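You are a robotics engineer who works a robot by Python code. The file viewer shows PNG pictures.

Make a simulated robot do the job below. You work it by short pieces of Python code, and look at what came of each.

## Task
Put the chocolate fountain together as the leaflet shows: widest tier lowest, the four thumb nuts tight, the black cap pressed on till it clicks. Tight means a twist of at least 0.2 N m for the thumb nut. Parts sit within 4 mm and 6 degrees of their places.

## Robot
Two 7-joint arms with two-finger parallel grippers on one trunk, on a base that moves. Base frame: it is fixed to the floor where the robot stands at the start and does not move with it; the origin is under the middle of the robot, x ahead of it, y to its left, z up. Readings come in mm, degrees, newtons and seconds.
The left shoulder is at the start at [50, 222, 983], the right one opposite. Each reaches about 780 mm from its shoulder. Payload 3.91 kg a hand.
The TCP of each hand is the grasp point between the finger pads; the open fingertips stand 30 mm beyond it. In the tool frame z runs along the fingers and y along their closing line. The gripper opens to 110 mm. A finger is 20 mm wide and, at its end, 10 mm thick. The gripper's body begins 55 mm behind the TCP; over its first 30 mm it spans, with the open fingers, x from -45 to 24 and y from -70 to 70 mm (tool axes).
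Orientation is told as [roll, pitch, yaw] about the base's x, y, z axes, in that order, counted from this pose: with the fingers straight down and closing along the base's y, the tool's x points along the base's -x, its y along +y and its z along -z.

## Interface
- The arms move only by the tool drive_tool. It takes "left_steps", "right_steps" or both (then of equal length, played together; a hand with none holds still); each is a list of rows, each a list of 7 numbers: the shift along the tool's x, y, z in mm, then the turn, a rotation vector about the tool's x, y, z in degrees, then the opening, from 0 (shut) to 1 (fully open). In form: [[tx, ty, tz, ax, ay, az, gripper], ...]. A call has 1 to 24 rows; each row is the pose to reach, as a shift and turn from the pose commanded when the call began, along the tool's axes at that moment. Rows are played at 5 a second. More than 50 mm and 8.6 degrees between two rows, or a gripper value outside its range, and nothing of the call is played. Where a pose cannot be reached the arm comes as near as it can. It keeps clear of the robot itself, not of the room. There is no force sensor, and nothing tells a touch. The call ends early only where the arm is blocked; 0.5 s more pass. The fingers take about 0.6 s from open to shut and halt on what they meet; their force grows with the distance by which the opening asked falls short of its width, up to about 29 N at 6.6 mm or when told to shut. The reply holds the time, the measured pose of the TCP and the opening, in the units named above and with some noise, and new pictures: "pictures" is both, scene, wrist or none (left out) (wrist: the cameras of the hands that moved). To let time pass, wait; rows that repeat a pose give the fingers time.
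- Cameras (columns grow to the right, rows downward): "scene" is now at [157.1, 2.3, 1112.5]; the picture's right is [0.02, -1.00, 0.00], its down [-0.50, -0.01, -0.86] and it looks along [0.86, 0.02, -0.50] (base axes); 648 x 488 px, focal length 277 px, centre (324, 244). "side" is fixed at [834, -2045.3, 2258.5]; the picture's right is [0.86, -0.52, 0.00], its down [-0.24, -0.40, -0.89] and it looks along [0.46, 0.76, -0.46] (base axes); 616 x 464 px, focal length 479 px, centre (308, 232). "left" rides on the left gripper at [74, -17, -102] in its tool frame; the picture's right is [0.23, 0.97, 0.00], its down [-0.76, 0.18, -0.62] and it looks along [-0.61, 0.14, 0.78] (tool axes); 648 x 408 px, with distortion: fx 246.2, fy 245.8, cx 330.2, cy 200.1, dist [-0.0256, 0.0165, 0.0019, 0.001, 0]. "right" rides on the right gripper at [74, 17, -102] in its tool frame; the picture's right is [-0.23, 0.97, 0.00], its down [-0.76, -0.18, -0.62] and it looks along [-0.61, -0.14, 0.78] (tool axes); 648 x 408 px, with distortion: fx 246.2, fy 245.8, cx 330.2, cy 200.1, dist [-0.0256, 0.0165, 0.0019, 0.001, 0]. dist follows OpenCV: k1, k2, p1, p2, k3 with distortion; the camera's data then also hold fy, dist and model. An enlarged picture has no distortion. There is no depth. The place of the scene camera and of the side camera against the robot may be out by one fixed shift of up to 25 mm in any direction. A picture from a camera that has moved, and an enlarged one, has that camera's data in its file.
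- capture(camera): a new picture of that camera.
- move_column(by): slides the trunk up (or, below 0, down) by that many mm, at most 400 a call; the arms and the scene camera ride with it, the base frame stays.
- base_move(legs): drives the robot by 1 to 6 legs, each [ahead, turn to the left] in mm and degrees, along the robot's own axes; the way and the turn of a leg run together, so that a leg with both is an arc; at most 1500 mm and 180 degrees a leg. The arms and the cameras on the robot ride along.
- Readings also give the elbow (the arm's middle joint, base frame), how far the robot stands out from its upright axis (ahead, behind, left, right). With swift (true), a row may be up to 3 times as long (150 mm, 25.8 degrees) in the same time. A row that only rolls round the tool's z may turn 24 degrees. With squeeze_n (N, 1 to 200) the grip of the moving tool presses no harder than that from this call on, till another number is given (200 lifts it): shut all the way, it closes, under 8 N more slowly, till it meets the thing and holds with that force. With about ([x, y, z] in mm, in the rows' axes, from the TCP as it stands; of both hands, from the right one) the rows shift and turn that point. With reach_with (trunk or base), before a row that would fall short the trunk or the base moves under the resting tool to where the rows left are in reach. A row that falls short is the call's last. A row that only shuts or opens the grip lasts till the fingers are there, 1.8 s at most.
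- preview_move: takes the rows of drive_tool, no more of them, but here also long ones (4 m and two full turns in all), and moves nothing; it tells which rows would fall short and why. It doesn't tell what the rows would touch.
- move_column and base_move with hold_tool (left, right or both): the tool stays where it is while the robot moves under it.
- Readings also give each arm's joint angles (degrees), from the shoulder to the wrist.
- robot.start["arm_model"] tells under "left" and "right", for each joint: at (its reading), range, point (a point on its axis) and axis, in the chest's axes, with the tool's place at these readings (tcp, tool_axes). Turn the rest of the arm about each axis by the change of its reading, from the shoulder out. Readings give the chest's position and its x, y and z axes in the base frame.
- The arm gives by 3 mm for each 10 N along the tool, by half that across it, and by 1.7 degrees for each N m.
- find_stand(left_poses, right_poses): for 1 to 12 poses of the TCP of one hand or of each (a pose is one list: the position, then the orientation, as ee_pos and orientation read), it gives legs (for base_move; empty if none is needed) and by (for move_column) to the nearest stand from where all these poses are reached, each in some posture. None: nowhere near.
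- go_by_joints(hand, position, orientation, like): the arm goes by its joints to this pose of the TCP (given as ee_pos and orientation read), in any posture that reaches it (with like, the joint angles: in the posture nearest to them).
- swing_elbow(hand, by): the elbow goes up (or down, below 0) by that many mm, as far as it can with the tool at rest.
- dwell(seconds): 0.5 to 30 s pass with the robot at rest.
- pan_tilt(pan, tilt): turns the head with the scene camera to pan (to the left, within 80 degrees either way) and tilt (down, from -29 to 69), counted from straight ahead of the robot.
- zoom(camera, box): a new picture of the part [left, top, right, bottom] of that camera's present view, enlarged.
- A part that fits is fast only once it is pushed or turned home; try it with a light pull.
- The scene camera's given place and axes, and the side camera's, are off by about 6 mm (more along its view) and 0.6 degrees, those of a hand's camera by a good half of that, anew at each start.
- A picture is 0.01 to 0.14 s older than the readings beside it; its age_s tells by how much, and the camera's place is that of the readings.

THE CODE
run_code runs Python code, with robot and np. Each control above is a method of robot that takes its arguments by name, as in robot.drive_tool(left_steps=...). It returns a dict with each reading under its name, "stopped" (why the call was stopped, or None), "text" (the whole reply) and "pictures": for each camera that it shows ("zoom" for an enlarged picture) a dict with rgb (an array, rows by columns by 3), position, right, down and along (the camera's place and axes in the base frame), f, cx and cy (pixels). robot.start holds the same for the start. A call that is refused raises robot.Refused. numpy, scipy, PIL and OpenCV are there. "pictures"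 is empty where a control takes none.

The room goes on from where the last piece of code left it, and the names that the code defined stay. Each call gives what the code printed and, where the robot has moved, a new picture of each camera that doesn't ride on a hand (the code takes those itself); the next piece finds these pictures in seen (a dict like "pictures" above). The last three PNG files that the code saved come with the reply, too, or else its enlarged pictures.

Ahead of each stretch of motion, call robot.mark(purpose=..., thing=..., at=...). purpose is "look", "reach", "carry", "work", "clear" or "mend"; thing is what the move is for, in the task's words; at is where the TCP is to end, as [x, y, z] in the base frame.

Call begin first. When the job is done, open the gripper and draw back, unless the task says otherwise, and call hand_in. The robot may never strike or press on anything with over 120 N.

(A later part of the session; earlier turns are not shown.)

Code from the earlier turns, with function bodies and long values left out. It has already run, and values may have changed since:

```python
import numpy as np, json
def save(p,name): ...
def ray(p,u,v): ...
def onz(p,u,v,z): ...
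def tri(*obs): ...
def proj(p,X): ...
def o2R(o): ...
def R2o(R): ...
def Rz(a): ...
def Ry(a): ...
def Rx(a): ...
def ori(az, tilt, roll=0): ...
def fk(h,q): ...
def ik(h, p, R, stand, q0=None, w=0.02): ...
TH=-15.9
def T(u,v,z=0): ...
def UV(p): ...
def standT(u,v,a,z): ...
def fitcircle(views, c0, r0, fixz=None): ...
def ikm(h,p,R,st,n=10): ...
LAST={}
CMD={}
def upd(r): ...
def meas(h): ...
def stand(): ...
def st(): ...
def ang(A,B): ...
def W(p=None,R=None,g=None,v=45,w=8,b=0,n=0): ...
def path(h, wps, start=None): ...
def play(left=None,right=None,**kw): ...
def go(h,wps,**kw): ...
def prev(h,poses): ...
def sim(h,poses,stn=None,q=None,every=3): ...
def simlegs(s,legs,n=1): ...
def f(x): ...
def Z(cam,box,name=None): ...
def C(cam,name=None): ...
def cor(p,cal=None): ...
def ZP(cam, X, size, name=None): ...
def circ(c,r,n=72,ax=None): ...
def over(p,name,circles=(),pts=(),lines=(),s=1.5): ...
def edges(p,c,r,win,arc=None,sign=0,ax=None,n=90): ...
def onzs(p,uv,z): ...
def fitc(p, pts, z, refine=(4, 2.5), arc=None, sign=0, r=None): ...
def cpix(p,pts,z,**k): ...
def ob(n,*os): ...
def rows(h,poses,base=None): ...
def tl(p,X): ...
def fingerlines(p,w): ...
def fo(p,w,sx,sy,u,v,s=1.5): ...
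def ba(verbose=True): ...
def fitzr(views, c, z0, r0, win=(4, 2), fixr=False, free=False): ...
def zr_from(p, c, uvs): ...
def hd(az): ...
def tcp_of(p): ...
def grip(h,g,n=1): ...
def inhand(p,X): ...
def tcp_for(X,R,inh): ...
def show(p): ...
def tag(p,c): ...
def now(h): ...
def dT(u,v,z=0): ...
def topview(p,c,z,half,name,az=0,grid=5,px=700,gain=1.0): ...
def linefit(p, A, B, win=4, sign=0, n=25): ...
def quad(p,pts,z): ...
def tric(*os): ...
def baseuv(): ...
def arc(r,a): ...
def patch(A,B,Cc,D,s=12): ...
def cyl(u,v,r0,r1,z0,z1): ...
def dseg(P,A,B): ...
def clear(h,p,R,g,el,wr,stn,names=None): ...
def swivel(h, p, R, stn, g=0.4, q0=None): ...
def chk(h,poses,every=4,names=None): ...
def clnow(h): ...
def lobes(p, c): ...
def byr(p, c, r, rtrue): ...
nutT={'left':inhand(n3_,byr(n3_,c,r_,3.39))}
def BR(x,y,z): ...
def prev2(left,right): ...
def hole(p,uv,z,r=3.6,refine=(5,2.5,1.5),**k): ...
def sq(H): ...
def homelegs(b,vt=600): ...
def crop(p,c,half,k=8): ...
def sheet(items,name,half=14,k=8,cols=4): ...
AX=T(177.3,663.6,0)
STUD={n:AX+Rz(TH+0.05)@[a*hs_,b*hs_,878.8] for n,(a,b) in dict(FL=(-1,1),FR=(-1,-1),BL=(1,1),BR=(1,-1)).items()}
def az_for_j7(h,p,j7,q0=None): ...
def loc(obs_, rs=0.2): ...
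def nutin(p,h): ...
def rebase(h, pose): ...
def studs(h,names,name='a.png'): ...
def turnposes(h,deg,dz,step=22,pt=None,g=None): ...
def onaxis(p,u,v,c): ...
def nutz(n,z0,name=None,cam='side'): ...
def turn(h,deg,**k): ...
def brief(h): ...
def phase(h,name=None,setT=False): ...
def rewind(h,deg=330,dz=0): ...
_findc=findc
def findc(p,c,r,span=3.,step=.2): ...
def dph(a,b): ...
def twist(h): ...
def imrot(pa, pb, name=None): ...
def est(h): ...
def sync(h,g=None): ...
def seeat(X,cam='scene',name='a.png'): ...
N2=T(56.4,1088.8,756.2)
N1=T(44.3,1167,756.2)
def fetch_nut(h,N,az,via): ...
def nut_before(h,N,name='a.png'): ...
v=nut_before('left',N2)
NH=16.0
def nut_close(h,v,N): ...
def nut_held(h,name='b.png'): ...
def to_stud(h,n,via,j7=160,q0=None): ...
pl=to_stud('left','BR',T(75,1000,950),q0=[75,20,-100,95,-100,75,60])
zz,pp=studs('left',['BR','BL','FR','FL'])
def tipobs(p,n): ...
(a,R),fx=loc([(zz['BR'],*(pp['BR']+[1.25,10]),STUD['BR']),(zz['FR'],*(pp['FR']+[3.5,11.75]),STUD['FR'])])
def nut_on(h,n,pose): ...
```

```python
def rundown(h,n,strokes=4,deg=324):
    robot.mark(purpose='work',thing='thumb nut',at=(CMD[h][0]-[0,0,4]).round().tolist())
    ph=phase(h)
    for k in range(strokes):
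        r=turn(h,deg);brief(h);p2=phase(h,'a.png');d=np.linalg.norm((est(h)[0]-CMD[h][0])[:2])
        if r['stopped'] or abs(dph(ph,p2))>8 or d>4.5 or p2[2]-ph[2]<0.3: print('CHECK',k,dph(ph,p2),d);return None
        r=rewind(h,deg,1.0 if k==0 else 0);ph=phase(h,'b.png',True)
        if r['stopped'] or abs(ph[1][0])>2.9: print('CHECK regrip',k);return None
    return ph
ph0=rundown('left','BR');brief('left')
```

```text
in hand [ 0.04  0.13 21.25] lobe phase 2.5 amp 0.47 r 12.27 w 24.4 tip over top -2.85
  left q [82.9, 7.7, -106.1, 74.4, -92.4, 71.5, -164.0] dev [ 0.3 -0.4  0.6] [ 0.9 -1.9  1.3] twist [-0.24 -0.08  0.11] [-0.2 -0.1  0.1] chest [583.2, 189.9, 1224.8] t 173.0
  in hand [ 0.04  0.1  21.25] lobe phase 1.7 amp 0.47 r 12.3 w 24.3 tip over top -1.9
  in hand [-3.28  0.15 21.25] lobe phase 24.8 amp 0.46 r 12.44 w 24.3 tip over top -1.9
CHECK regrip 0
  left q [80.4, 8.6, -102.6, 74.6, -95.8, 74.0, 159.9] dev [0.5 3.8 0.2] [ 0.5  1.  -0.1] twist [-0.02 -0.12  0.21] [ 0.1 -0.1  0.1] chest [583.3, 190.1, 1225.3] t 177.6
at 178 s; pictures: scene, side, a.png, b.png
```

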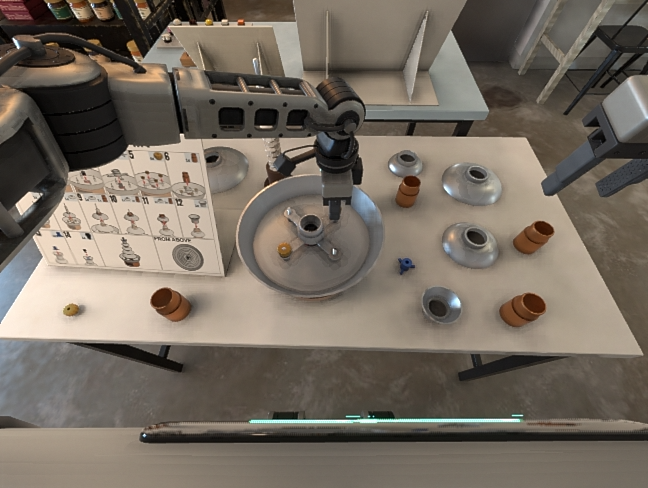

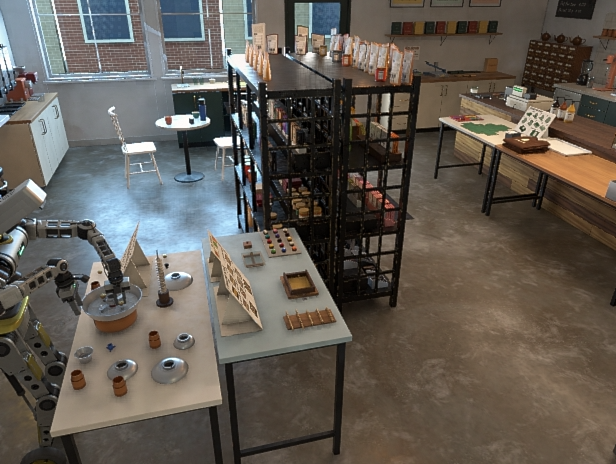

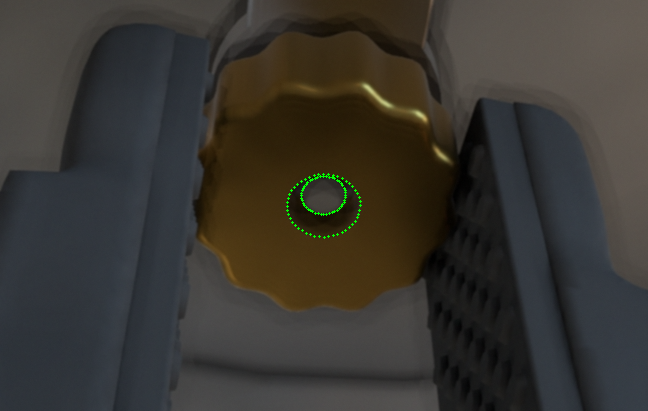

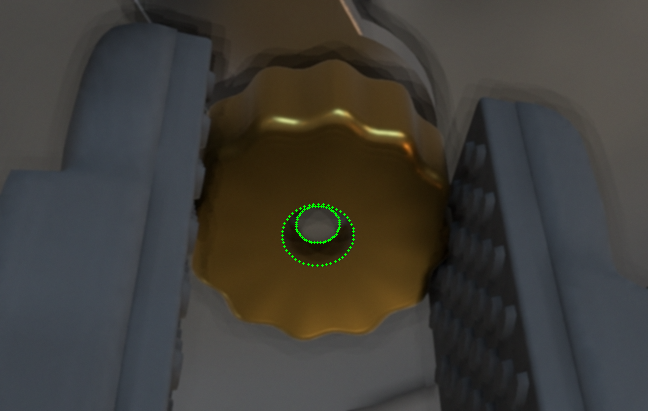

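```python
def findc(p,c,r,span=4.5,step=.25): return _findc(p,_findc(p,c,r,span,step),r,.28,.04)
def rundown(h,n,strokes=4,deg=324,lift=1.0):
    robot.mark(purpose='work',thing='thumb nut',at=(CMD[h][0]-[0,0,strokes]).round().tolist())
    ph=phase(h)
    for k in range(strokes):
        r=turn(h,deg);brief(h);p2=phase(h,'a.png');d=np.linalg.norm((est(h)[0]-CMD[h][0])[:2])
        if r['stopped'] or abs(dph(ph,p2))>8 or d>4.5 or p2[2]-ph[2]<0.3: print('CHECK',k,dph(ph,p2),d);return None
        r=rewind(h,deg,lift if k==0 else 0);ph=phase(h,'b.png',True)
        if r['stopped'] or abs(ph[1][0])>4.2: print('CHECK regrip',k);return None
    return ph
nutT['left']=np.array([-2.9,0,20.7])
ph0=rundown('left','BR',3,lift=0);brief('left')
```

```text
in hand [-3.07e+00  1.00e-02  2.07e+01] lobe phase 24.4 amp 0.47 r 12.24 w 24.3 tip over top -2.1
  left q [82.7, 7.7, -106.2, 74.5, -92.6, 71.8, -163.7] dev [ 1.3  1.7 -0.3] [ 0.8  0.4 -1.1] twist [0.24 0.   0.06] [ 0.3 -0.1  0. ] chest [583.3, 190.4, 1225.3] t 180.8
  in hand [-2.99 -0.09 20.7 ] lobe phase 23.8 amp 0.47 r 12.31 w 24.3 tip over top -1.15
  in hand [ 0.25 -0.   20.7 ] lobe phase 17.9 amp 0.47 r 12.25 w 24.3 tip over top -1.25
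  left q [83.2, 7.4, -106.6, 74.1, -92.0, 71.2, -164.2] dev [0.4 1.4 0.2] [0.9 0.9 0.2] twist [-0.24 -0.12  0.02] [-0.1 -0.   0. ] chest [583.5, 189.6, 1221.3] t 188.6
  in hand [ 0.43  0.03 20.7 ] lobe phase 18.0 amp 0.47 r 12.42 w 24.3 tip over top -0.0
  in hand [ 3.40e-01 -2.00e-02  2.07e+01] lobe phase 12.3 amp 0.47 r 12.11 w 24.3 tip over top -0.55
  left q [83.3, 7.2, -106.9, 73.9, -91.6, 71.3, -164.3] dev [1.3 1.1 0.3] [0.8 0.7 0.7] twist [ 0.12 -0.05 -0.05] [ 0.   0.  -0.2] chest [583.5, 189.5, 1221.1] t 196.4
  in hand [ 0.6   0.03 20.7 ] lobe phase 12.4 amp 0.47 r 12.35 w 24.3 tip over top 0.75
  in hand [-0.78  0.13 20.7 ] lobe phase 6.3 amp 0.47 r 12.32 w 24.3 tip over top 0.55
  left q [80.3, 7.9, -102.5, 73.8, -95.7, 74.2, 159.5] dev [ 1.2 -0.4 -2.1] [ 0.6  0.2 -2.6] twist [ 0.11 -0.03 -0.14] [ 0.2  0.1 -0.1] chest [583.3, 189.7, 1221.1] t 201.1
at 201 s; pictures: scene, side, a.png, b.png
```

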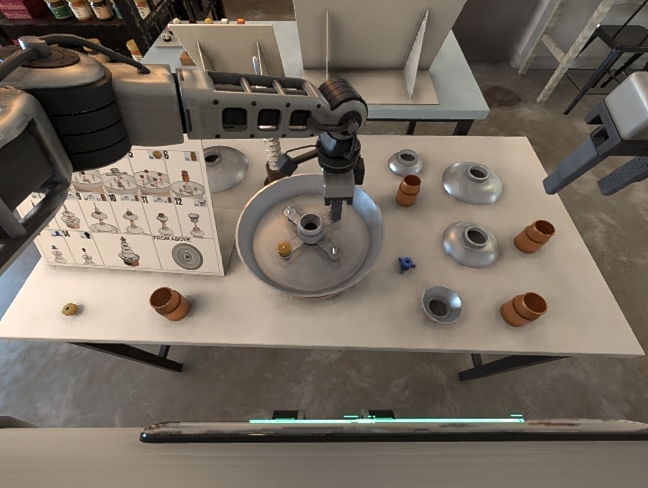

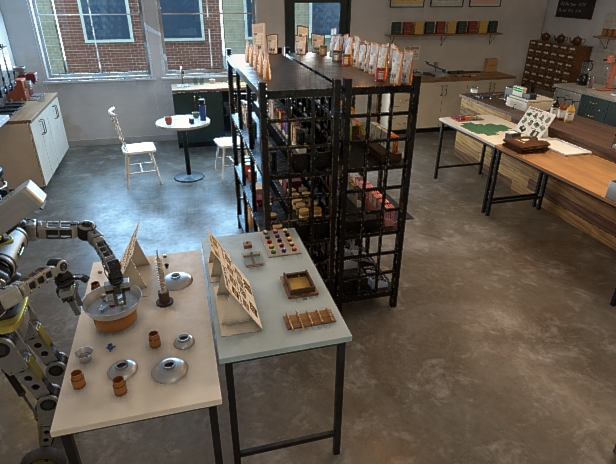

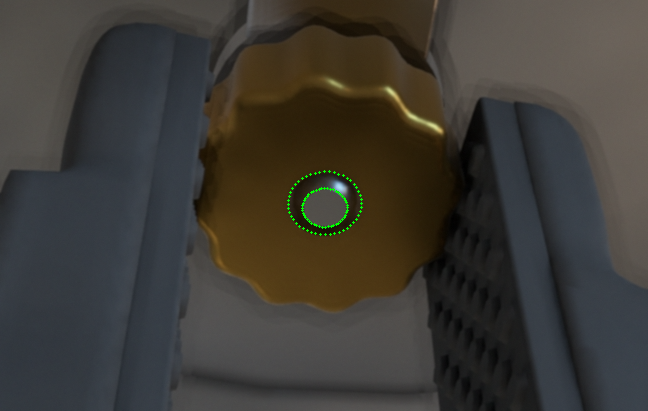

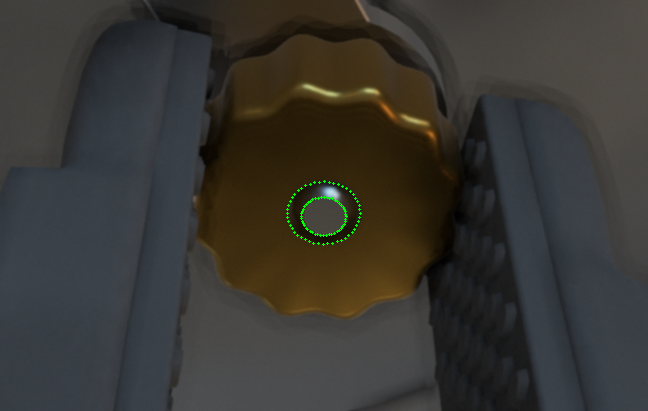

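```python
def tighten(h,fast=140,slow=48):
    t0=twist(h);ph=phase(h);a=turnposes(h,fast,fast/360,step=23.7);old=CMD[h];CMD[h]=list(a[-1]);b=turnposes(h,slow,0,step=12);CMD[h]=old
    r=play(**{h:a+b});brief(h);p2=phase(h,'a.png');t1=twist(h);print('  twist before',round(t0,2),'now',round(t1,2),'slip',round(dph(ph,p2),1));return t1,p2
def letgo(h):
    t0=twist(h);pa=C(h);q0=LAST[h+'_joint angles'][6];robot.mark(purpose='clear',thing='thumb nut',at=(CMD[h][0]+[0,0,60]).round().tolist())
    play(**{h:grip(h,0.33)});t1=twist(h);pb=C(h);x=imrot(pa,pb);print('  spring back: readings',round(t0-t1,2),'picture',round(-x[5],2),'joint 7',round(q0-LAST[h+'_joint angles'][6],1),'=> Nm',round(-x[5]/1.7,2))
t1,p2=tighten('left')
m3=ZP('side',[*AX[:2],875],100);over(m3,'b.png',pts=list(STUD.values()))
```

```text
in hand [-0.76  0.09 20.7 ] lobe phase 6.0 amp 0.48 r 12.35 w 24.3 tip over top 0.65
  left q [82.1, 6.8, -105.7, 73.4, -93.1, 72.0, -27.8] dev [ 1.4  0.5 -1. ] [ 0.1 -0.3 -0.8] twist [ 0.18 -0.15  0.29] [ 0.2 -0.1  0.3] chest [584.1, 189.0, 1224.3] t 204.0
  in hand [-3.42  0.4  20.71] lobe phase 15.8 amp 0.53 r 12.13 w 25.2 tip over top 1.15
  twist before -0.11 now 0.3 slip 9.8
at 204 s; pictures: scene, side, a.png, b.png
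```

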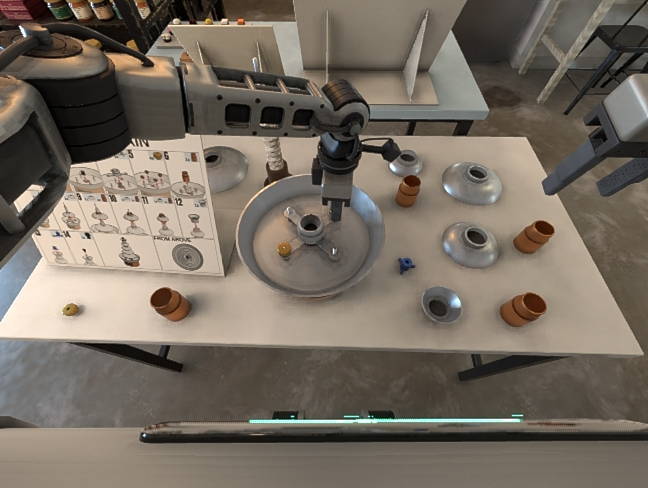

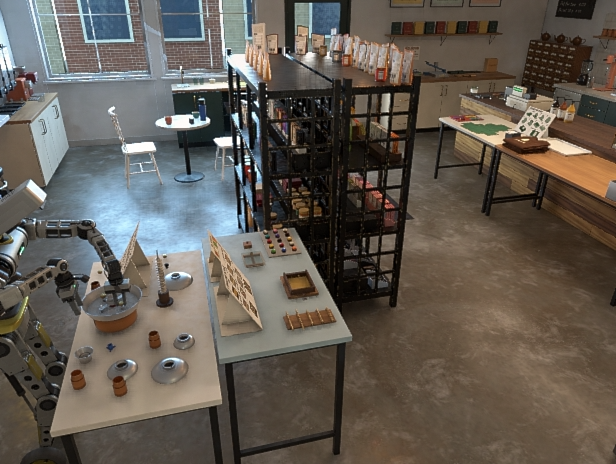

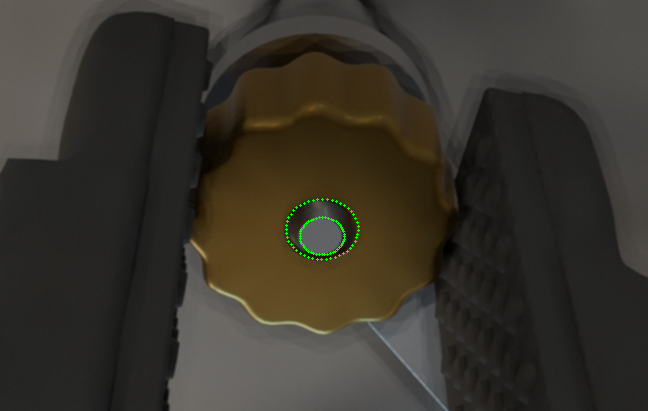

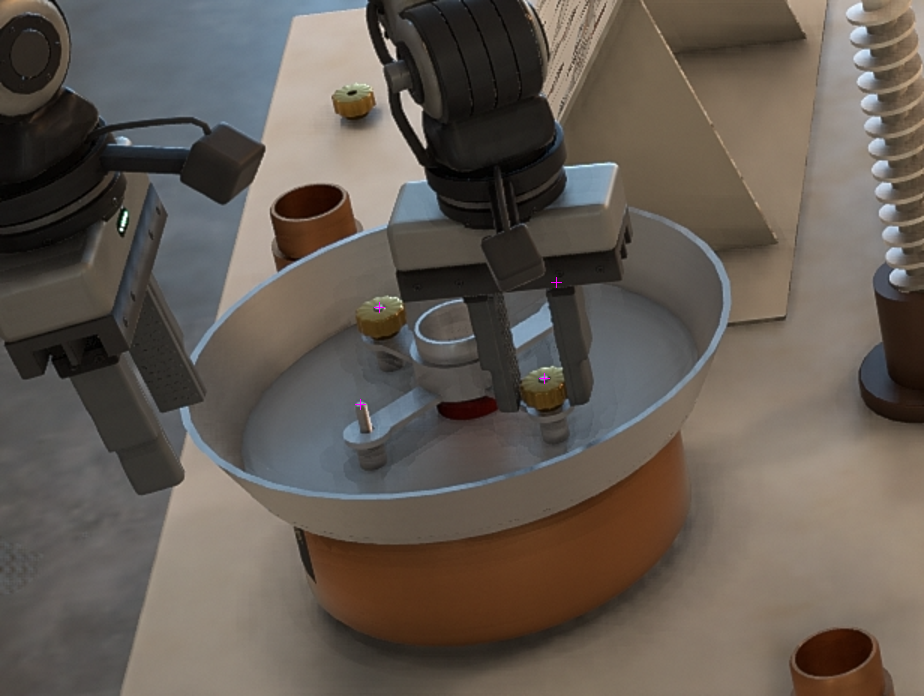

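```python
letgo('left');seeat(N1,name='b.png')
pl=fetch_nut('left',N1,15,T(85,960,950));print(len(pl));chk('left',pl,3)
```

```text
hand moved [ 0.67 -0.12  0.63] turned [ 0.11  0.02 -0.03] 86
  spring back: readings 0.1 picture 0.03 joint 7 0.2 => Nm 0.02
23
  0 [  83.    7. -105.   75.  -92.   73.  -28.] 0.0 el [  95.  856. 1185.] (34, 'bowl', 'f2')
  3 [  89.   16. -103.   86.  -90.   77.  -13.] 0.0 el [  90.  899. 1214.] (83, 'bowl', 'f2')
  6 [  91.   39. -106.  107.  -94.   75.    6.] 0.0 el [  39. 1005. 1221.] (50, 'bowl', 'f2')
  9 [  91.   62. -109.  119.  -98.   74.   15.] 0.0 el [ -52. 1085. 1222.] (62, 'bowl', 'f1')
  12 [  90.   82. -111.  118. -100.   72.   16.] 0.0 el [-147. 1120. 1218.] (80, 'leaflet', 'cam')
  15 [  85.   88. -115.  106.  -99.   62.   14.] 0.0 el [-182. 1123. 1214.] (70, 'tubeL', 'f1')
  18 [  78.   85. -119.   86.  -88.   50.   10.] 0.0 el [-172. 1122. 1206.] (73, 'leaflet', 'cam')
  21 [  71.   79. -121.   76.  -79.   41.    6.] 0.0 el [-142. 1116. 1190.] (54, 'leaflet', 'cam')
  22 [  69.   77. -121.   74.  -77.   40.    5.] 0.0 el [-136. 1114. 1185.] (50, 'leaflet', 'cam')
 worst (34, 'bowl', 'f2', 0)
every row is in reach
at 205 s; pictures: scene, side, b.png
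```

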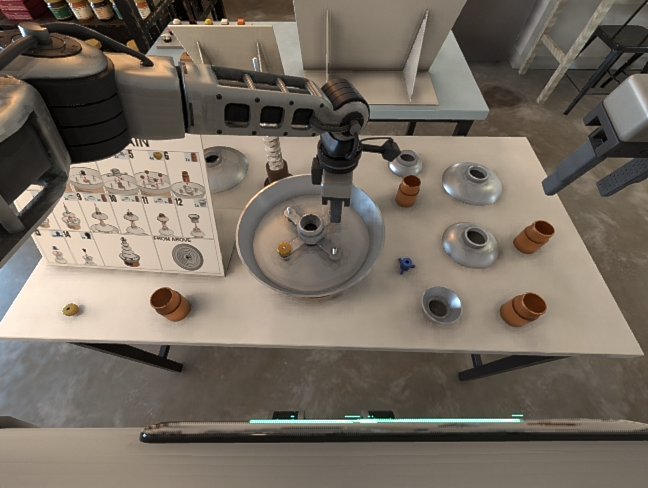

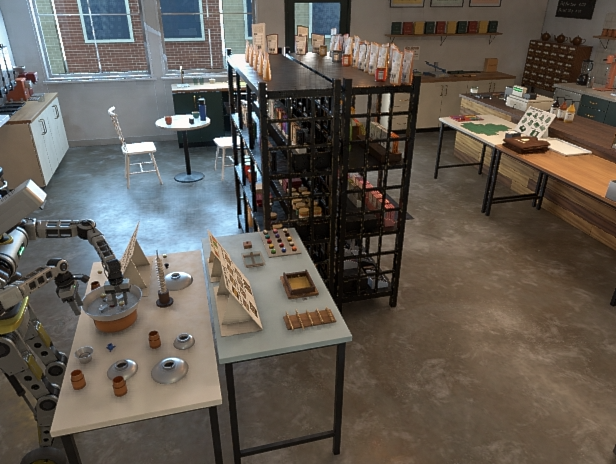

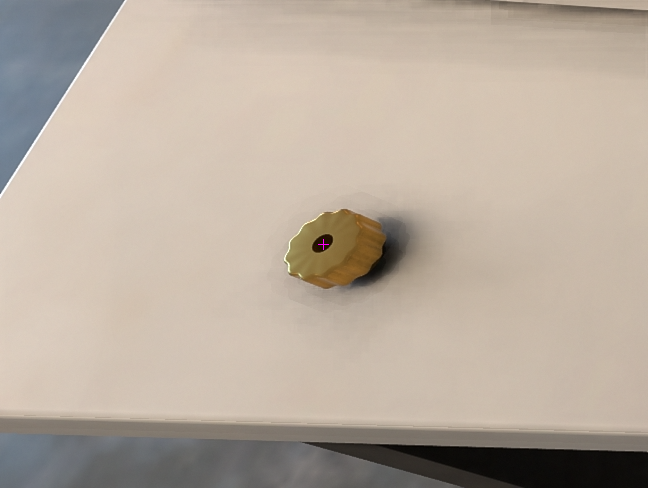

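```python
sync('left');ph=phase('left',setT=True);p,R,g=CMD['left'];p=p+R@[ph[1][0],ph[1][1],0];nutT['left']=np.array([0,0,20.7])
robot.mark(purpose='work',thing='thumb nut',at=p.round().tolist())
play(left=[(p,R,0.28),(p,R,0)]);t0=twist('left');ph=phase('left',setT=True)
r=play(left=turnposes('left',7,0,step=3.5));brief('left');t1=twist('left');p2=phase('left','a.png');print('twist',t0,t1,'slip',dph(ph,p2))
```

```text
in hand [-2.45  0.65 20.71] lobe phase 15.8 amp 0.55 r 12.24 w 35.9 tip over top 1.45
  in hand [-0.85  0.35 20.7 ] lobe phase 16.0 amp 0.53 r 12.19 w 24.8 tip over top 1.2
  left q [82.2, 7.6, -105.7, 74.1, -93.1, 71.8, -34.8] dev [ 0.9  3.6 -0.7] [ 0.3  0.8 -1. ] twist [-0.13  0.08  0.12] [-0.2  0.   0.1] chest [584.2, 189.1, 1224.3] t 207.0
  in hand [ 0.55  0.27 20.7 ] lobe phase 9.1 amp 0.54 r 12.23 w 24.7 tip over top 1.35
twist 0.04411540859517029 0.11972852140318155 slip -6.911200011760274
at 207 s; pictures: scene, side, a.png
```

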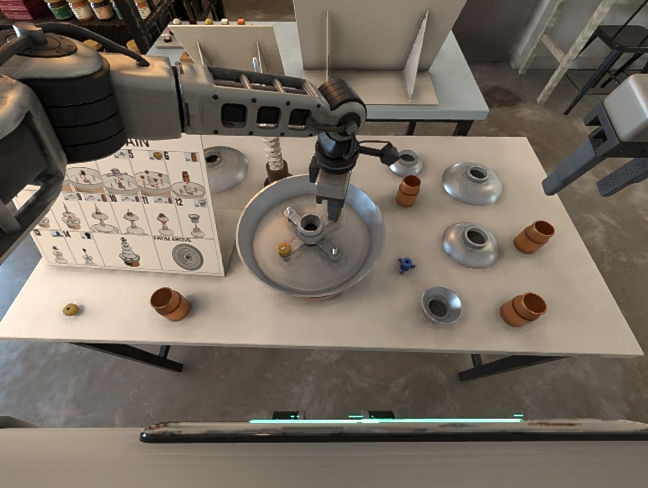

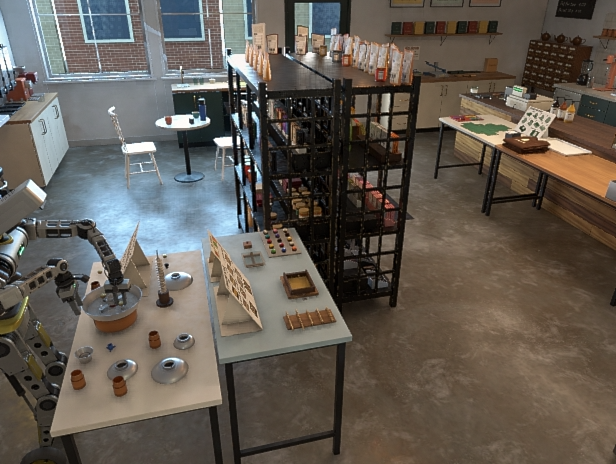

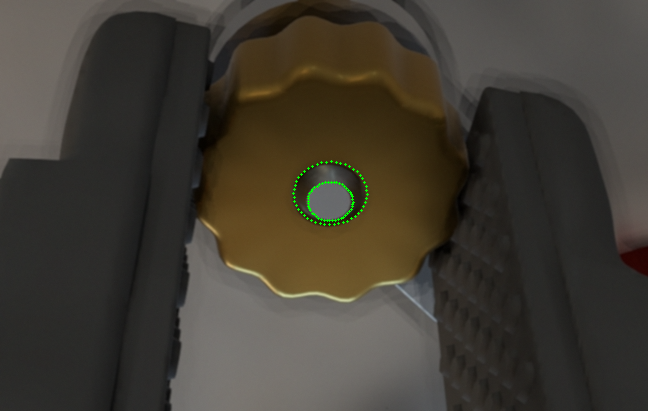

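```python
print(UV(est('left')[0]),UV(CMD['left'][0]))
r=play(left=grip('left',0,3),squeeze_n=200);t0=twist('left');ph=phase('left',setT=True);pa=C('left');brief('left')
r=play(left=turnposes('left',3,0,step=3));brief('left');t1=twist('left');p2=phase('left','a.png');pb=C('left');imrot(pa,pb);print('twist',t0,t1,'slip',dph(ph,p2))
m3=ZP('side',STUD['BR'],50);sheet([(m3,*proj(cor(m3),STUD['BR']-[0,0,5])[0])],'c.png',half=40,k=8,cols=1);ZP('scene',STUD['BR'],40,'b.png')
```

```text
[224.8 617.7 897.1] [224.8 615.5 897.9]
  in hand [ 0.6   0.28 20.7 ] lobe phase 8.4 amp 0.51 r 12.22 w 24.6 tip over top 1.3
  left q [82.2, 7.7, -105.8, 74.2, -93.2, 71.7, -35.1] dev [ 2.1  1.5 -0.4] [ 0.3  0.8 -1.1] twist [-0.21  0.05 -0.28] [-0.3 -0.1 -0.3] chest [584.3, 189.0, 1224.3] t 207.7
  left q [82.3, 7.8, -105.8, 74.4, -93.4, 71.6, -37.7] dev [ 0.8  2.3 -1.9] [ 0.5  1.2 -1.1] twist [-0.27 -0.18 -0.04] [-0.3 -0.2  0. ] chest [584.3, 189.1, 1224.3] t 208.2
  in hand [ 1.06  0.21 20.7 ] lobe phase 5.7 amp 0.52 r 12.25 w 24.3 tip over top 1.35
  hand moved [0.79 0.31 1.01] turned [-0.29 -0.07 -2.42] 78
twist -0.2803311525406049 -0.009139621320415316 slip -2.735521924568012
at 208 s; pictures: scene, side, a.png, c.png, b.png
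```

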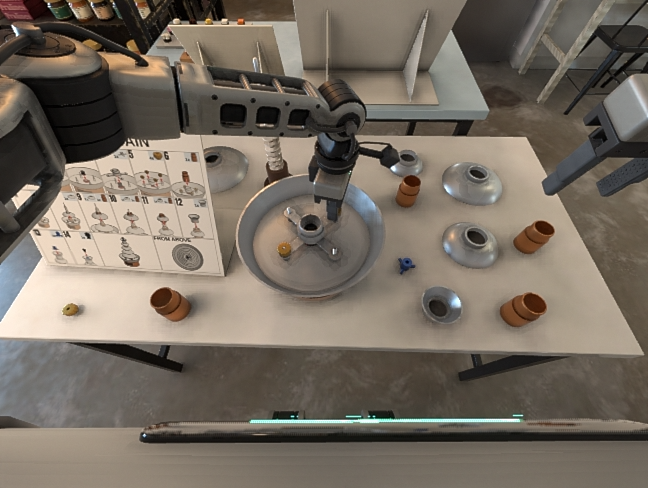

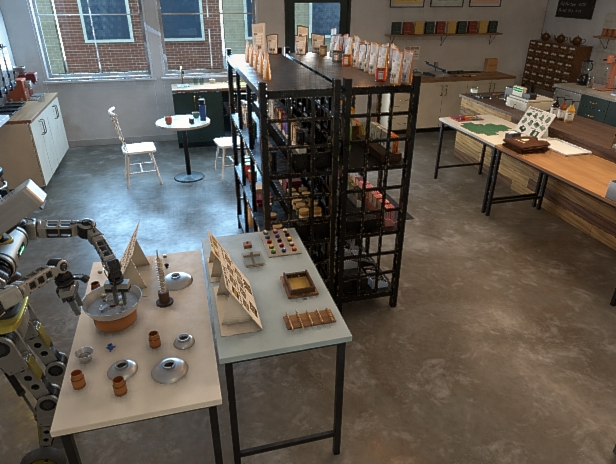

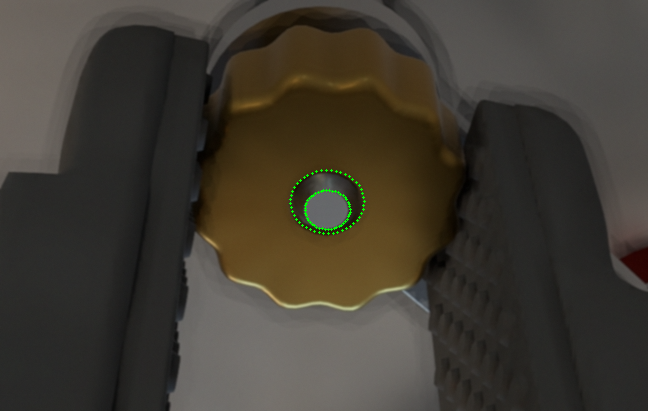

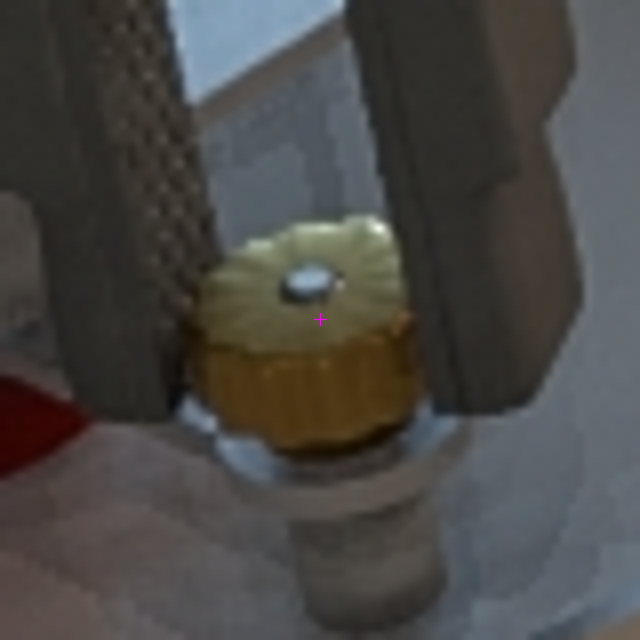

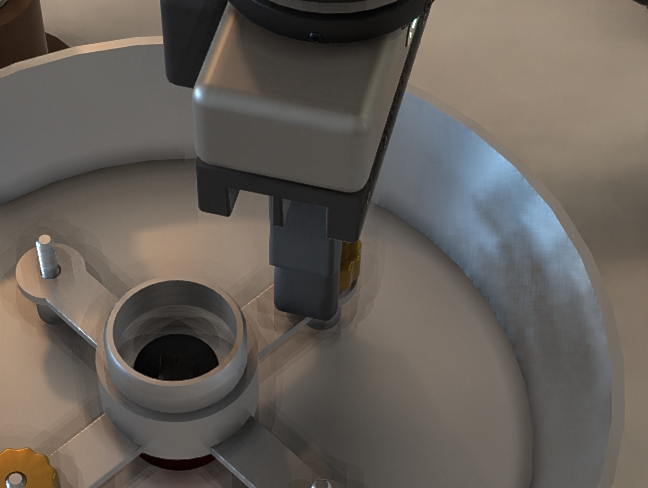

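```python
ph=p2;r=play(left=turnposes('left',10,0,step=10));brief('left');t2=twist('left');p2=phase('left','a.png');print('twist',t2,'slip',dph(ph,p2))
```

```text
left q [82.3, 7.8, -105.9, 74.4, -93.4, 71.5, -46.9] dev [1.2 3.3 0. ] [-0.1  0.5 -1.3] twist [-0.16 -0.29  0.79] [-0.3 -0.3  0.8] chest [584.2, 189.1, 1224.3] t 208.8
  in hand [ 1.55  0.25 20.69] lobe phase 28.8 amp 0.48 r 12.29 w 24.2 tip over top 1.45
twist 0.8066883698368349 slip -6.911068456120098
at 209 s; pictures: scene, side, a.png
```

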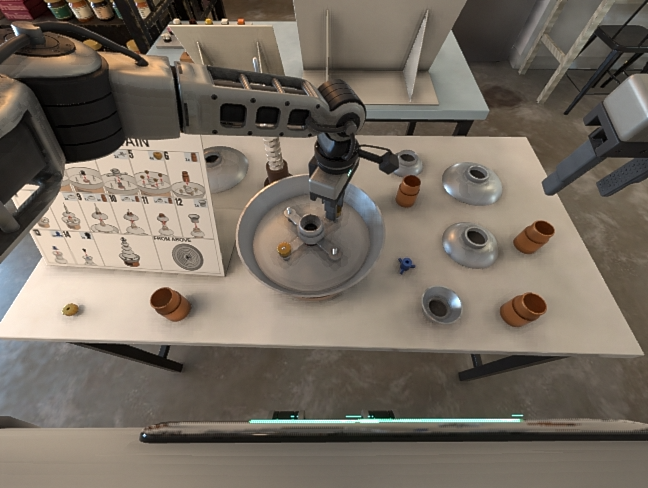

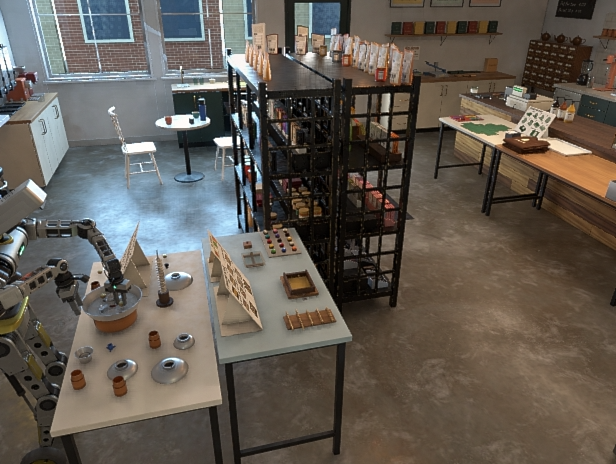

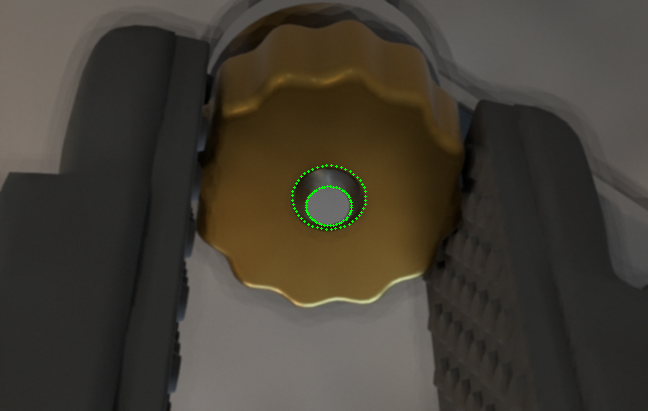

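```python
letgo('left')
pl=fetch_nut('left',N1,15,T(85,960,950));print(len(pl));chk('left',pl,0)
robot.mark(purpose='reach',thing='thumb nut',at=pl[-1][0].round().tolist())
r=play(left=pl);brief('left');v=nut_before('left',N1)
```

```text
hand moved [-0.66  0.19  0.18] turned [ 0.89 -0.21 -0.85] 47
  spring back: readings 1.21 picture 0.85 joint 7 1.1 => Nm 0.5
24
  23 [  69.   77. -121.   74.  -77.   39.    5.] 0.0 el [-136. 1114. 1185.] (50, 'leaflet', 'cam')
 worst (34, 'bowl', 'f2', 0)
every row is in reach
  left q [67.3, 78.4, -118.4, 75.1, -79.2, 40.3, 6.0] dev [-3.7  2.4  1.4] [-3.2  2.2  1.4] twist [0.12 0.07 0.19] [0.1 0.1 0.1] chest [584.0, 189.1, 1223.8] t 215.4
  nut at [  44.  1167.8  756.2] in hand [ 3.75  1.61 21.15]
at 215 s; pictures: scene, side, a.png
```

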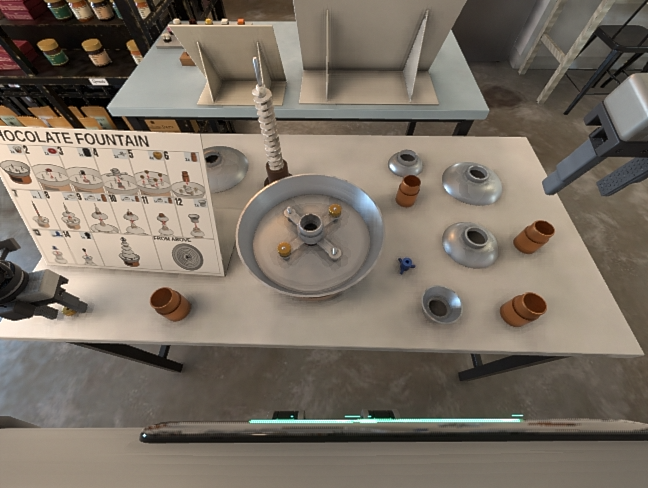

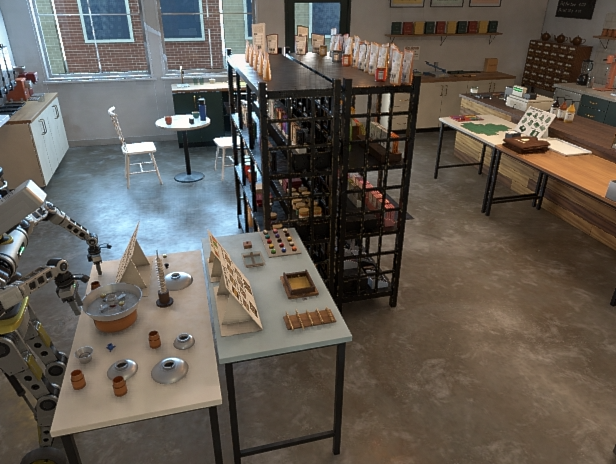

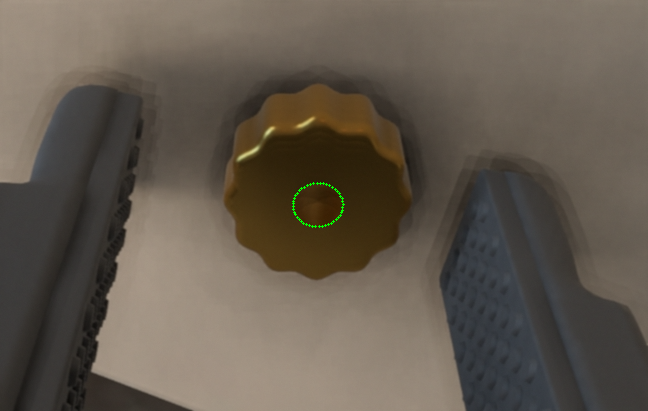

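```python
nut_close('left',v,N1);zz_=est('left')[0][2]-756.2;print(zz_)
def blend_depth(h,zpose,w=.3):
    v=nutT[h];z=(1-w)*v[2]+w*zpose;cam=np.array([74,-17 if h=='left' else 17,-104.]);nutT[h]=cam+(v-cam)*(z-cam[2])/(v[2]-cam[2]);print('  nutT',nutT[h].round(2))
blend_depth('left',zz_)
pl=to_stud('left','BL',T(70,1040,950),q0=[75,20,-100,95,-100,75,60]);print(len(pl));chk('left',pl,4)
```

```text
held [[-1.83, 0.09, 21.1], [-1.84, 0.1, 21.12], [-2.05, 0.16, 21.47]] w 24.7
19.62933004167371
  nutT [-1.61  0.05 20.75]
  az 15.132899312229043 99.0
19
  0 [  69.   79. -118.   76.  -80.   43.    7.] 0.0 el [-146. 1117. 1189.] (55, 'leaflet', 'cam')
  4 [  82.   90. -109.  103.  -97.   63.   49.] 0.0 el [-193. 1124. 1215.] (106, 'leaflet', 'cam')
  8 [  87.   79. -103.  116.  -98.   76.   94.] 0.0 el [-135. 1117. 1216.] (99, 'leaflet', 'body')
  12 [  87.   52. -100.  109.  -96.   79.  134.] 0.0 el [  -8. 1054. 1209.] (46, 'leaflet', 'body')
  16 [ 86.  27. -98.  90. -94.  80. 157.] 0.0 el [  69.  954. 1202.] (76, 'bowl', 'f1')
  18 [ 84.  26. -99.  89. -95.  78. 160.] 0.0 el [  71.  949. 1191.] (63, 'bowl', 'f1')
 worst (46, 'leaflet', 'body', 12)
every row is in reach
at 217 s; pictures: scene, side, b.png
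```

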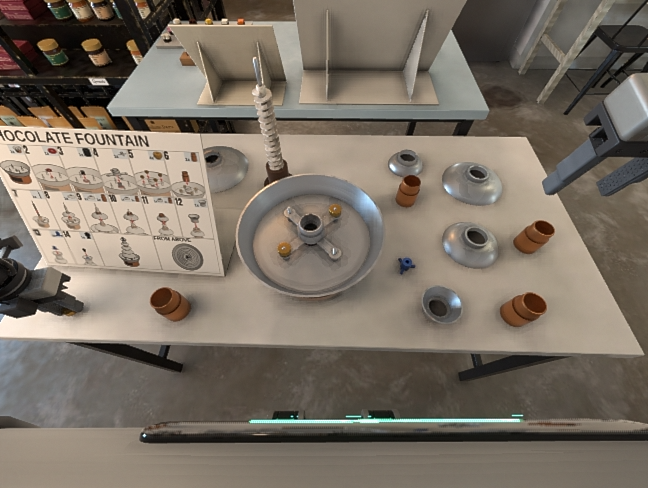

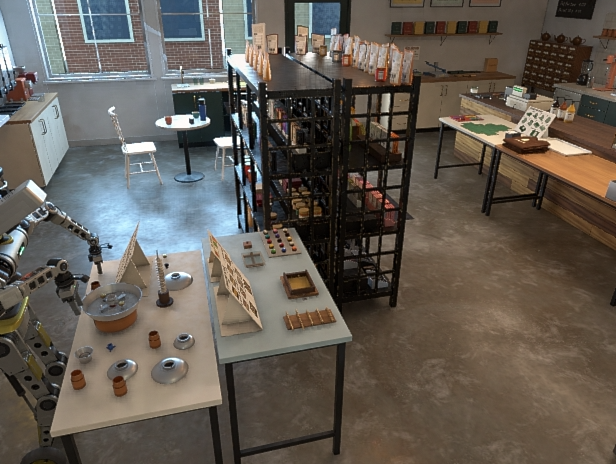

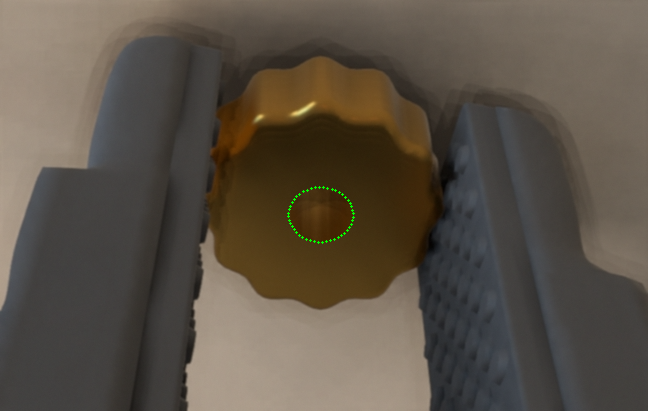

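```python
robot.mark(purpose='carry',thing='thumb nut',at=pl[-1][0].round().tolist())
r=play(left=pl);brief('left');old=nutT['left'].copy();nut_held('left');blend_depth('left',zz_);zz,pp=studs('left',['BL','FL','BR','FR'])
```

```text
left q [86.5, 25.6, -102.7, 88.2, -92.6, 75.5, 160.0] dev [0.7 0.8 1.6] [0.9 0.8 1. ] twist [-0.25  0.18  0.02] [-0.2  0.1 -0.1] chest [584.1, 189.2, 1224.1] t 220.7
  held [[-2.1, 0.18, 21.55], [-2.08, 0.18, 21.51], [-2.14, 0.18, 21.57]] w 24.7
  nutT [-1.76  0.1  20.97]
at 221 s; pictures: scene, side, b.png, a.png
```

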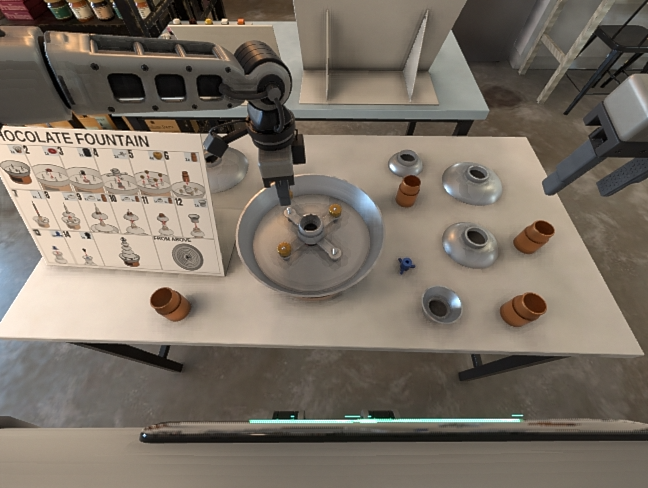

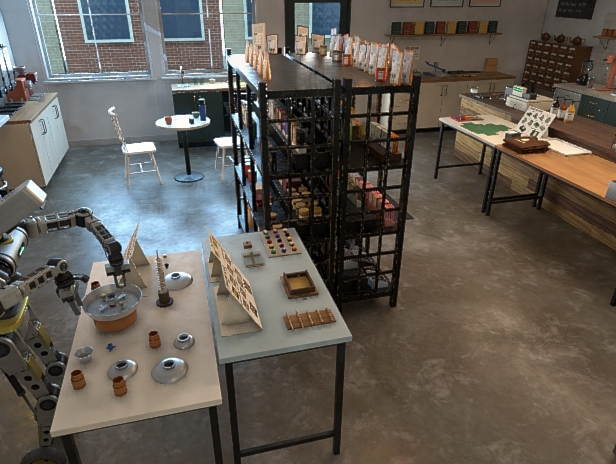

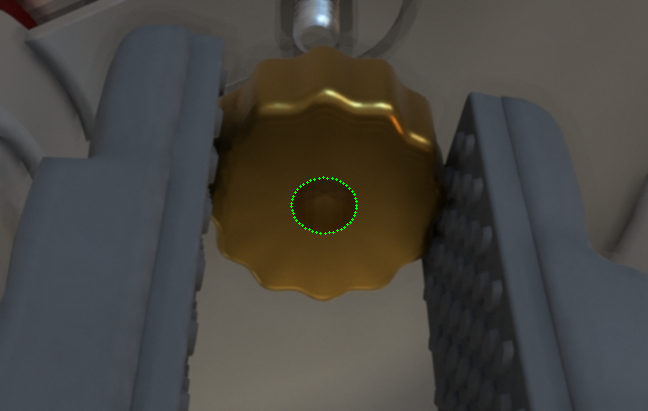

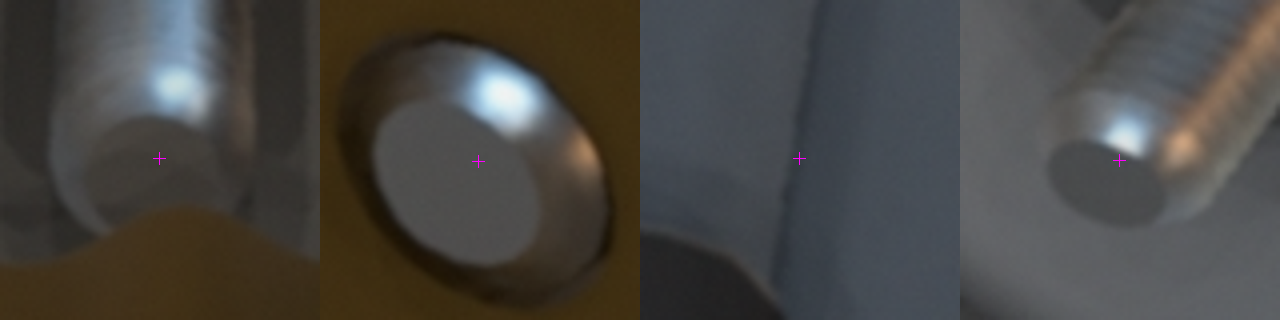

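```python
pose,fx=loc([(zz[n],*(pp[n]+d),STUD[n]) for n,d in dict(BL=[-1.75,4.75],FL=[-5.25,5.75],FR=[-3.25,6]).items()])
r=nut_on('left','BL',pose);brief('left');ph0=phase('left','c.png');zt_=est('left')[0][2]-nutT['left'][2];print(zt_)
if not r['stopped'] and abs(zt_-881.8)<1.8 and abs(ph0[2]+2.9)<.6:
    ph0=rundown('left','BL');brief('left')
```

```text
loc shift [ 0.07  0.27 -0.8 ] rot [ 0.   -0.05 -0.06] res [-0.01  0.02  0.01 -0.02  0.   -0.  ]
  stud - nut [ -0.57  -0.96 -40.53] axis [-0.0024 -0.0043 -1.    ]
  left q [82.6, 23.9, -104.5, 85.4, -95.8, 72.3, 160.0] dev [ 0.2 -1.3  3. ] [-0.2 -2.3  1.6] twist [ 0.27 -0.1  -0.03] [ 0.3 -0.1 -0.1] chest [584.2, 189.1, 1224.1] t 222.5
  in hand [-1.75  0.14 20.97] lobe phase 16.5 amp 0.48 r 12.18 w 24.7 tip over top -3.05
882.1073338151605
  in hand [-1.68  0.09 20.97] lobe phase 16.4 amp 0.48 r 12.25 w 24.7 tip over top -2.9
  left q [86.6, 22.9, -110.5, 85.9, -91.9, 68.0, -163.3] dev [ 1.  -0.8  1.6] [ 0.1 -1.5  0.4] twist [-0.01 -0.31  0.06] [ 0.  -0.2 -0.1] chest [582.5, 189.5, 1221.8] t 225.7
  in hand [-1.66 -0.07 20.97] lobe phase 13.4 amp 0.48 r 12.32 w 24.0 tip over top -1.8
  in hand [-0.37  0.09 20.97] lobe phase 8.4 amp 0.47 r 12.28 w 24.0 tip over top -2.1
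  left q [85.8, 22.6, -109.6, 84.9, -92.3, 68.7, -163.6] dev [ 0.7 -1.4  0.3] [ 0.1 -0.2  1. ] twist [ 0.13 -0.07  0.1 ] [ 0.  -0.1  0. ] chest [583.6, 189.8, 1224.1] t 233.4
  in hand [-0.3  -0.05 20.97] lobe phase 7.2 amp 0.48 r 12.33 w 23.9 tip over top -1.05
  in hand [-0.18 -0.06 20.97] lobe phase 1.4 amp 0.47 r 12.29 w 24.0 tip over top -1.0
  left q [85.2, 22.8, -109.1, 84.8, -92.8, 68.8, -163.7] dev [-0.1 -0.4  0.4] [-0.1  0.3  1.4] twist [0.02 0.01 0.12] [ 0.1 -0.   0.1] chest [583.1, 190.8, 1225.5] t 241.0
  in hand [-0.17 -0.09 20.97] lobe phase 0.7 amp 0.48 r 12.31 w 23.9 tip over top -0.1
  in hand [ 0.55  0.03 20.97] lobe phase 24.7 amp 0.47 r 12.26 w 24.5 tip over top -0.35
  left q [85.7, 22.2, -110.3, 84.3, -92.0, 67.8, -163.7] dev [ 0.2 -2.2  1. ] [ 0.5 -2.2  0.9] twist [ 0.03 -0.05  0.19] [0.  0.  0.3] chest [583.7, 189.8, 1225.2] t 248.4
  in hand [ 0.63  0.04 20.97] lobe phase 24.3 amp 0.46 r 12.34 w 24.1 tip over top 0.7
  in hand [-1.000e-02 -1.200e-01  2.097e+01] lobe phase 18.4 amp 0.46 r 12.17 w 24.2 tip over top 0.55
  left q [81.8, 23.7, -104.0, 85.0, -96.4, 72.2, 160.3] dev [ 0.  -0.8  0.8] [-0.4 -0.6  2.7] twist [ 0.09 -0.07  0.27] [ 0.1 -0.1  0.2] chest [583.2, 190.1, 1223.6] t 252.9
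at 253 s; pictures: scene, side, c.png, a.png, b.png
```

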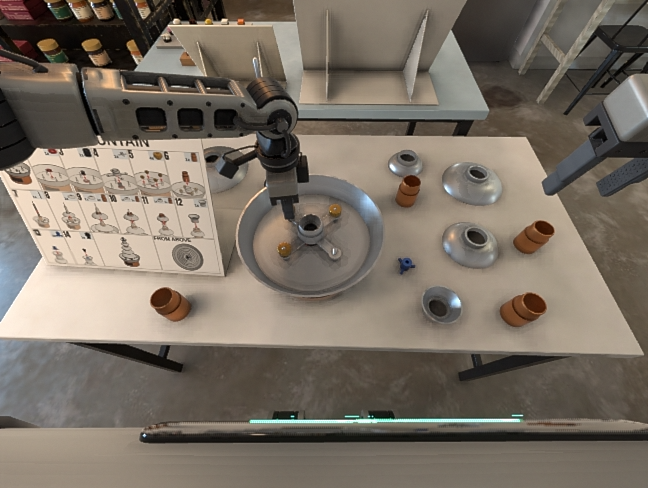

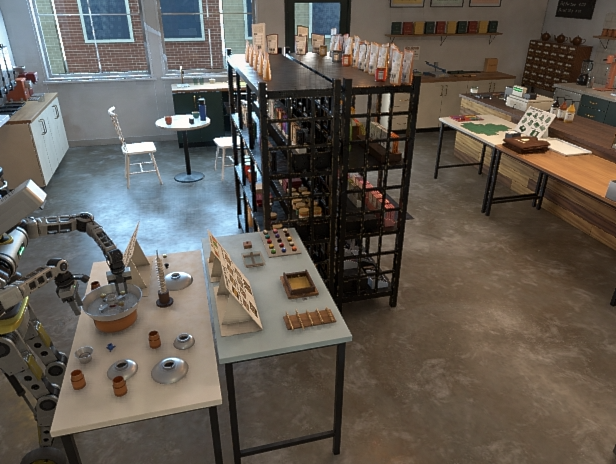

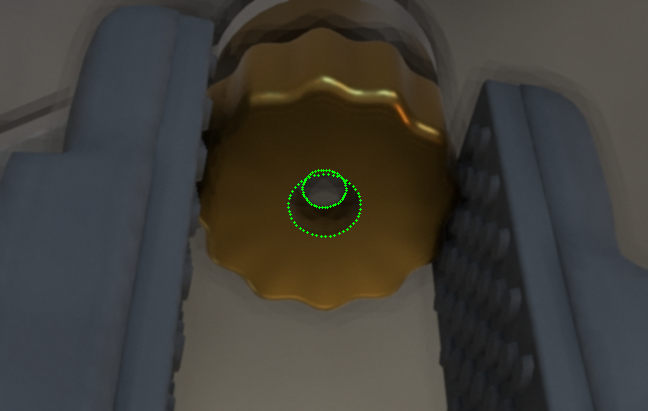

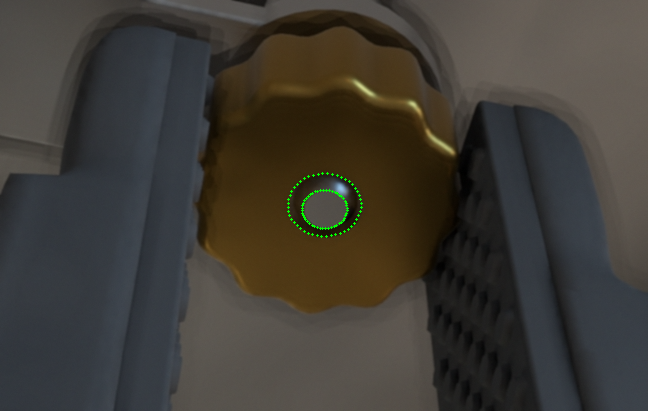

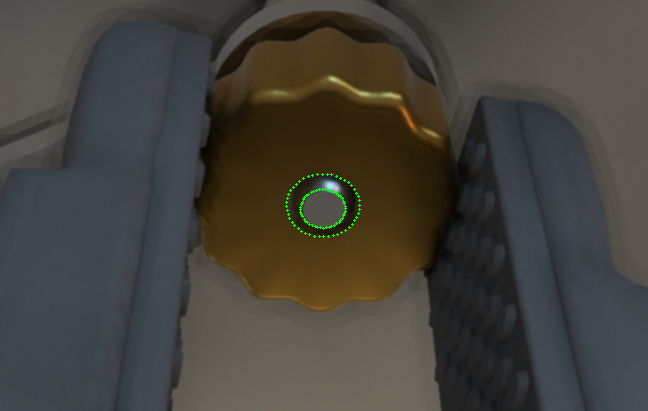

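```python
def home(h):
    t0=twist(h);t1,p2=tighten(h,140,32)
    for k in range(4):
        if t1-t0>0.65: break
        ph=p2;play(**{h:turnposes(h,8,0,step=8)});t1=twist(h);p2=phase(h,'a.png');print('  twist',round(t1-t0,2),'slip',round(dph(ph,p2),1))
    return t1-t0
tw=home('left');print(tw)
if tw>0.65: letgo('left')
m3=ZP('side',[*AX[:2],875],100);over(m3,'b.png',pts=list(STUD.values()))
```

```text
in hand [ 0.14 -0.1  20.97] lobe phase 18.6 amp 0.47 r 12.29 w 24.2 tip over top 0.75
  left q [84.8, 23.1, -108.4, 85.3, -93.8, 69.1, -10.9] dev [ 0.7 -0.6  1.3] [-0.7 -0.8  2.6] twist [-0.01 -0.35  0.39] [-0.1 -0.4  0.5] chest [583.3, 190.2, 1223.2] t 255.1
  in hand [ 0.2  -0.24 20.97] lobe phase 14.9 amp 0.46 r 11.87 w 24.2 tip over top 0.9
  twist before 0.25 now 0.46 slip -3.7
  in hand [ 0.41  0.11 20.97] lobe phase 13.0 amp 0.51 r 12.03 w 24.5 tip over top 1.1
  twist 0.32 slip -1.9
  in hand [ 0.43  0.18 20.97] lobe phase 5.9 amp 0.49 r 12.05 w 25.2 tip over top 1.15
  twist 0.08 slip -7.1
  in hand [ 0.58  0.24 20.97] lobe phase 28.3 amp 0.48 r 12.12 w 25.2 tip over top 1.3
  twist -0.02 slip -7.6
  in hand [ 0.68  0.26 20.97] lobe phase 20.4 amp 0.51 r 12.17 w 24.6 tip over top 1.4
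  twist -0.04 slip -7.9
-0.041469023878204114
at 257 s; pictures: scene, side, a.png, b.png
```

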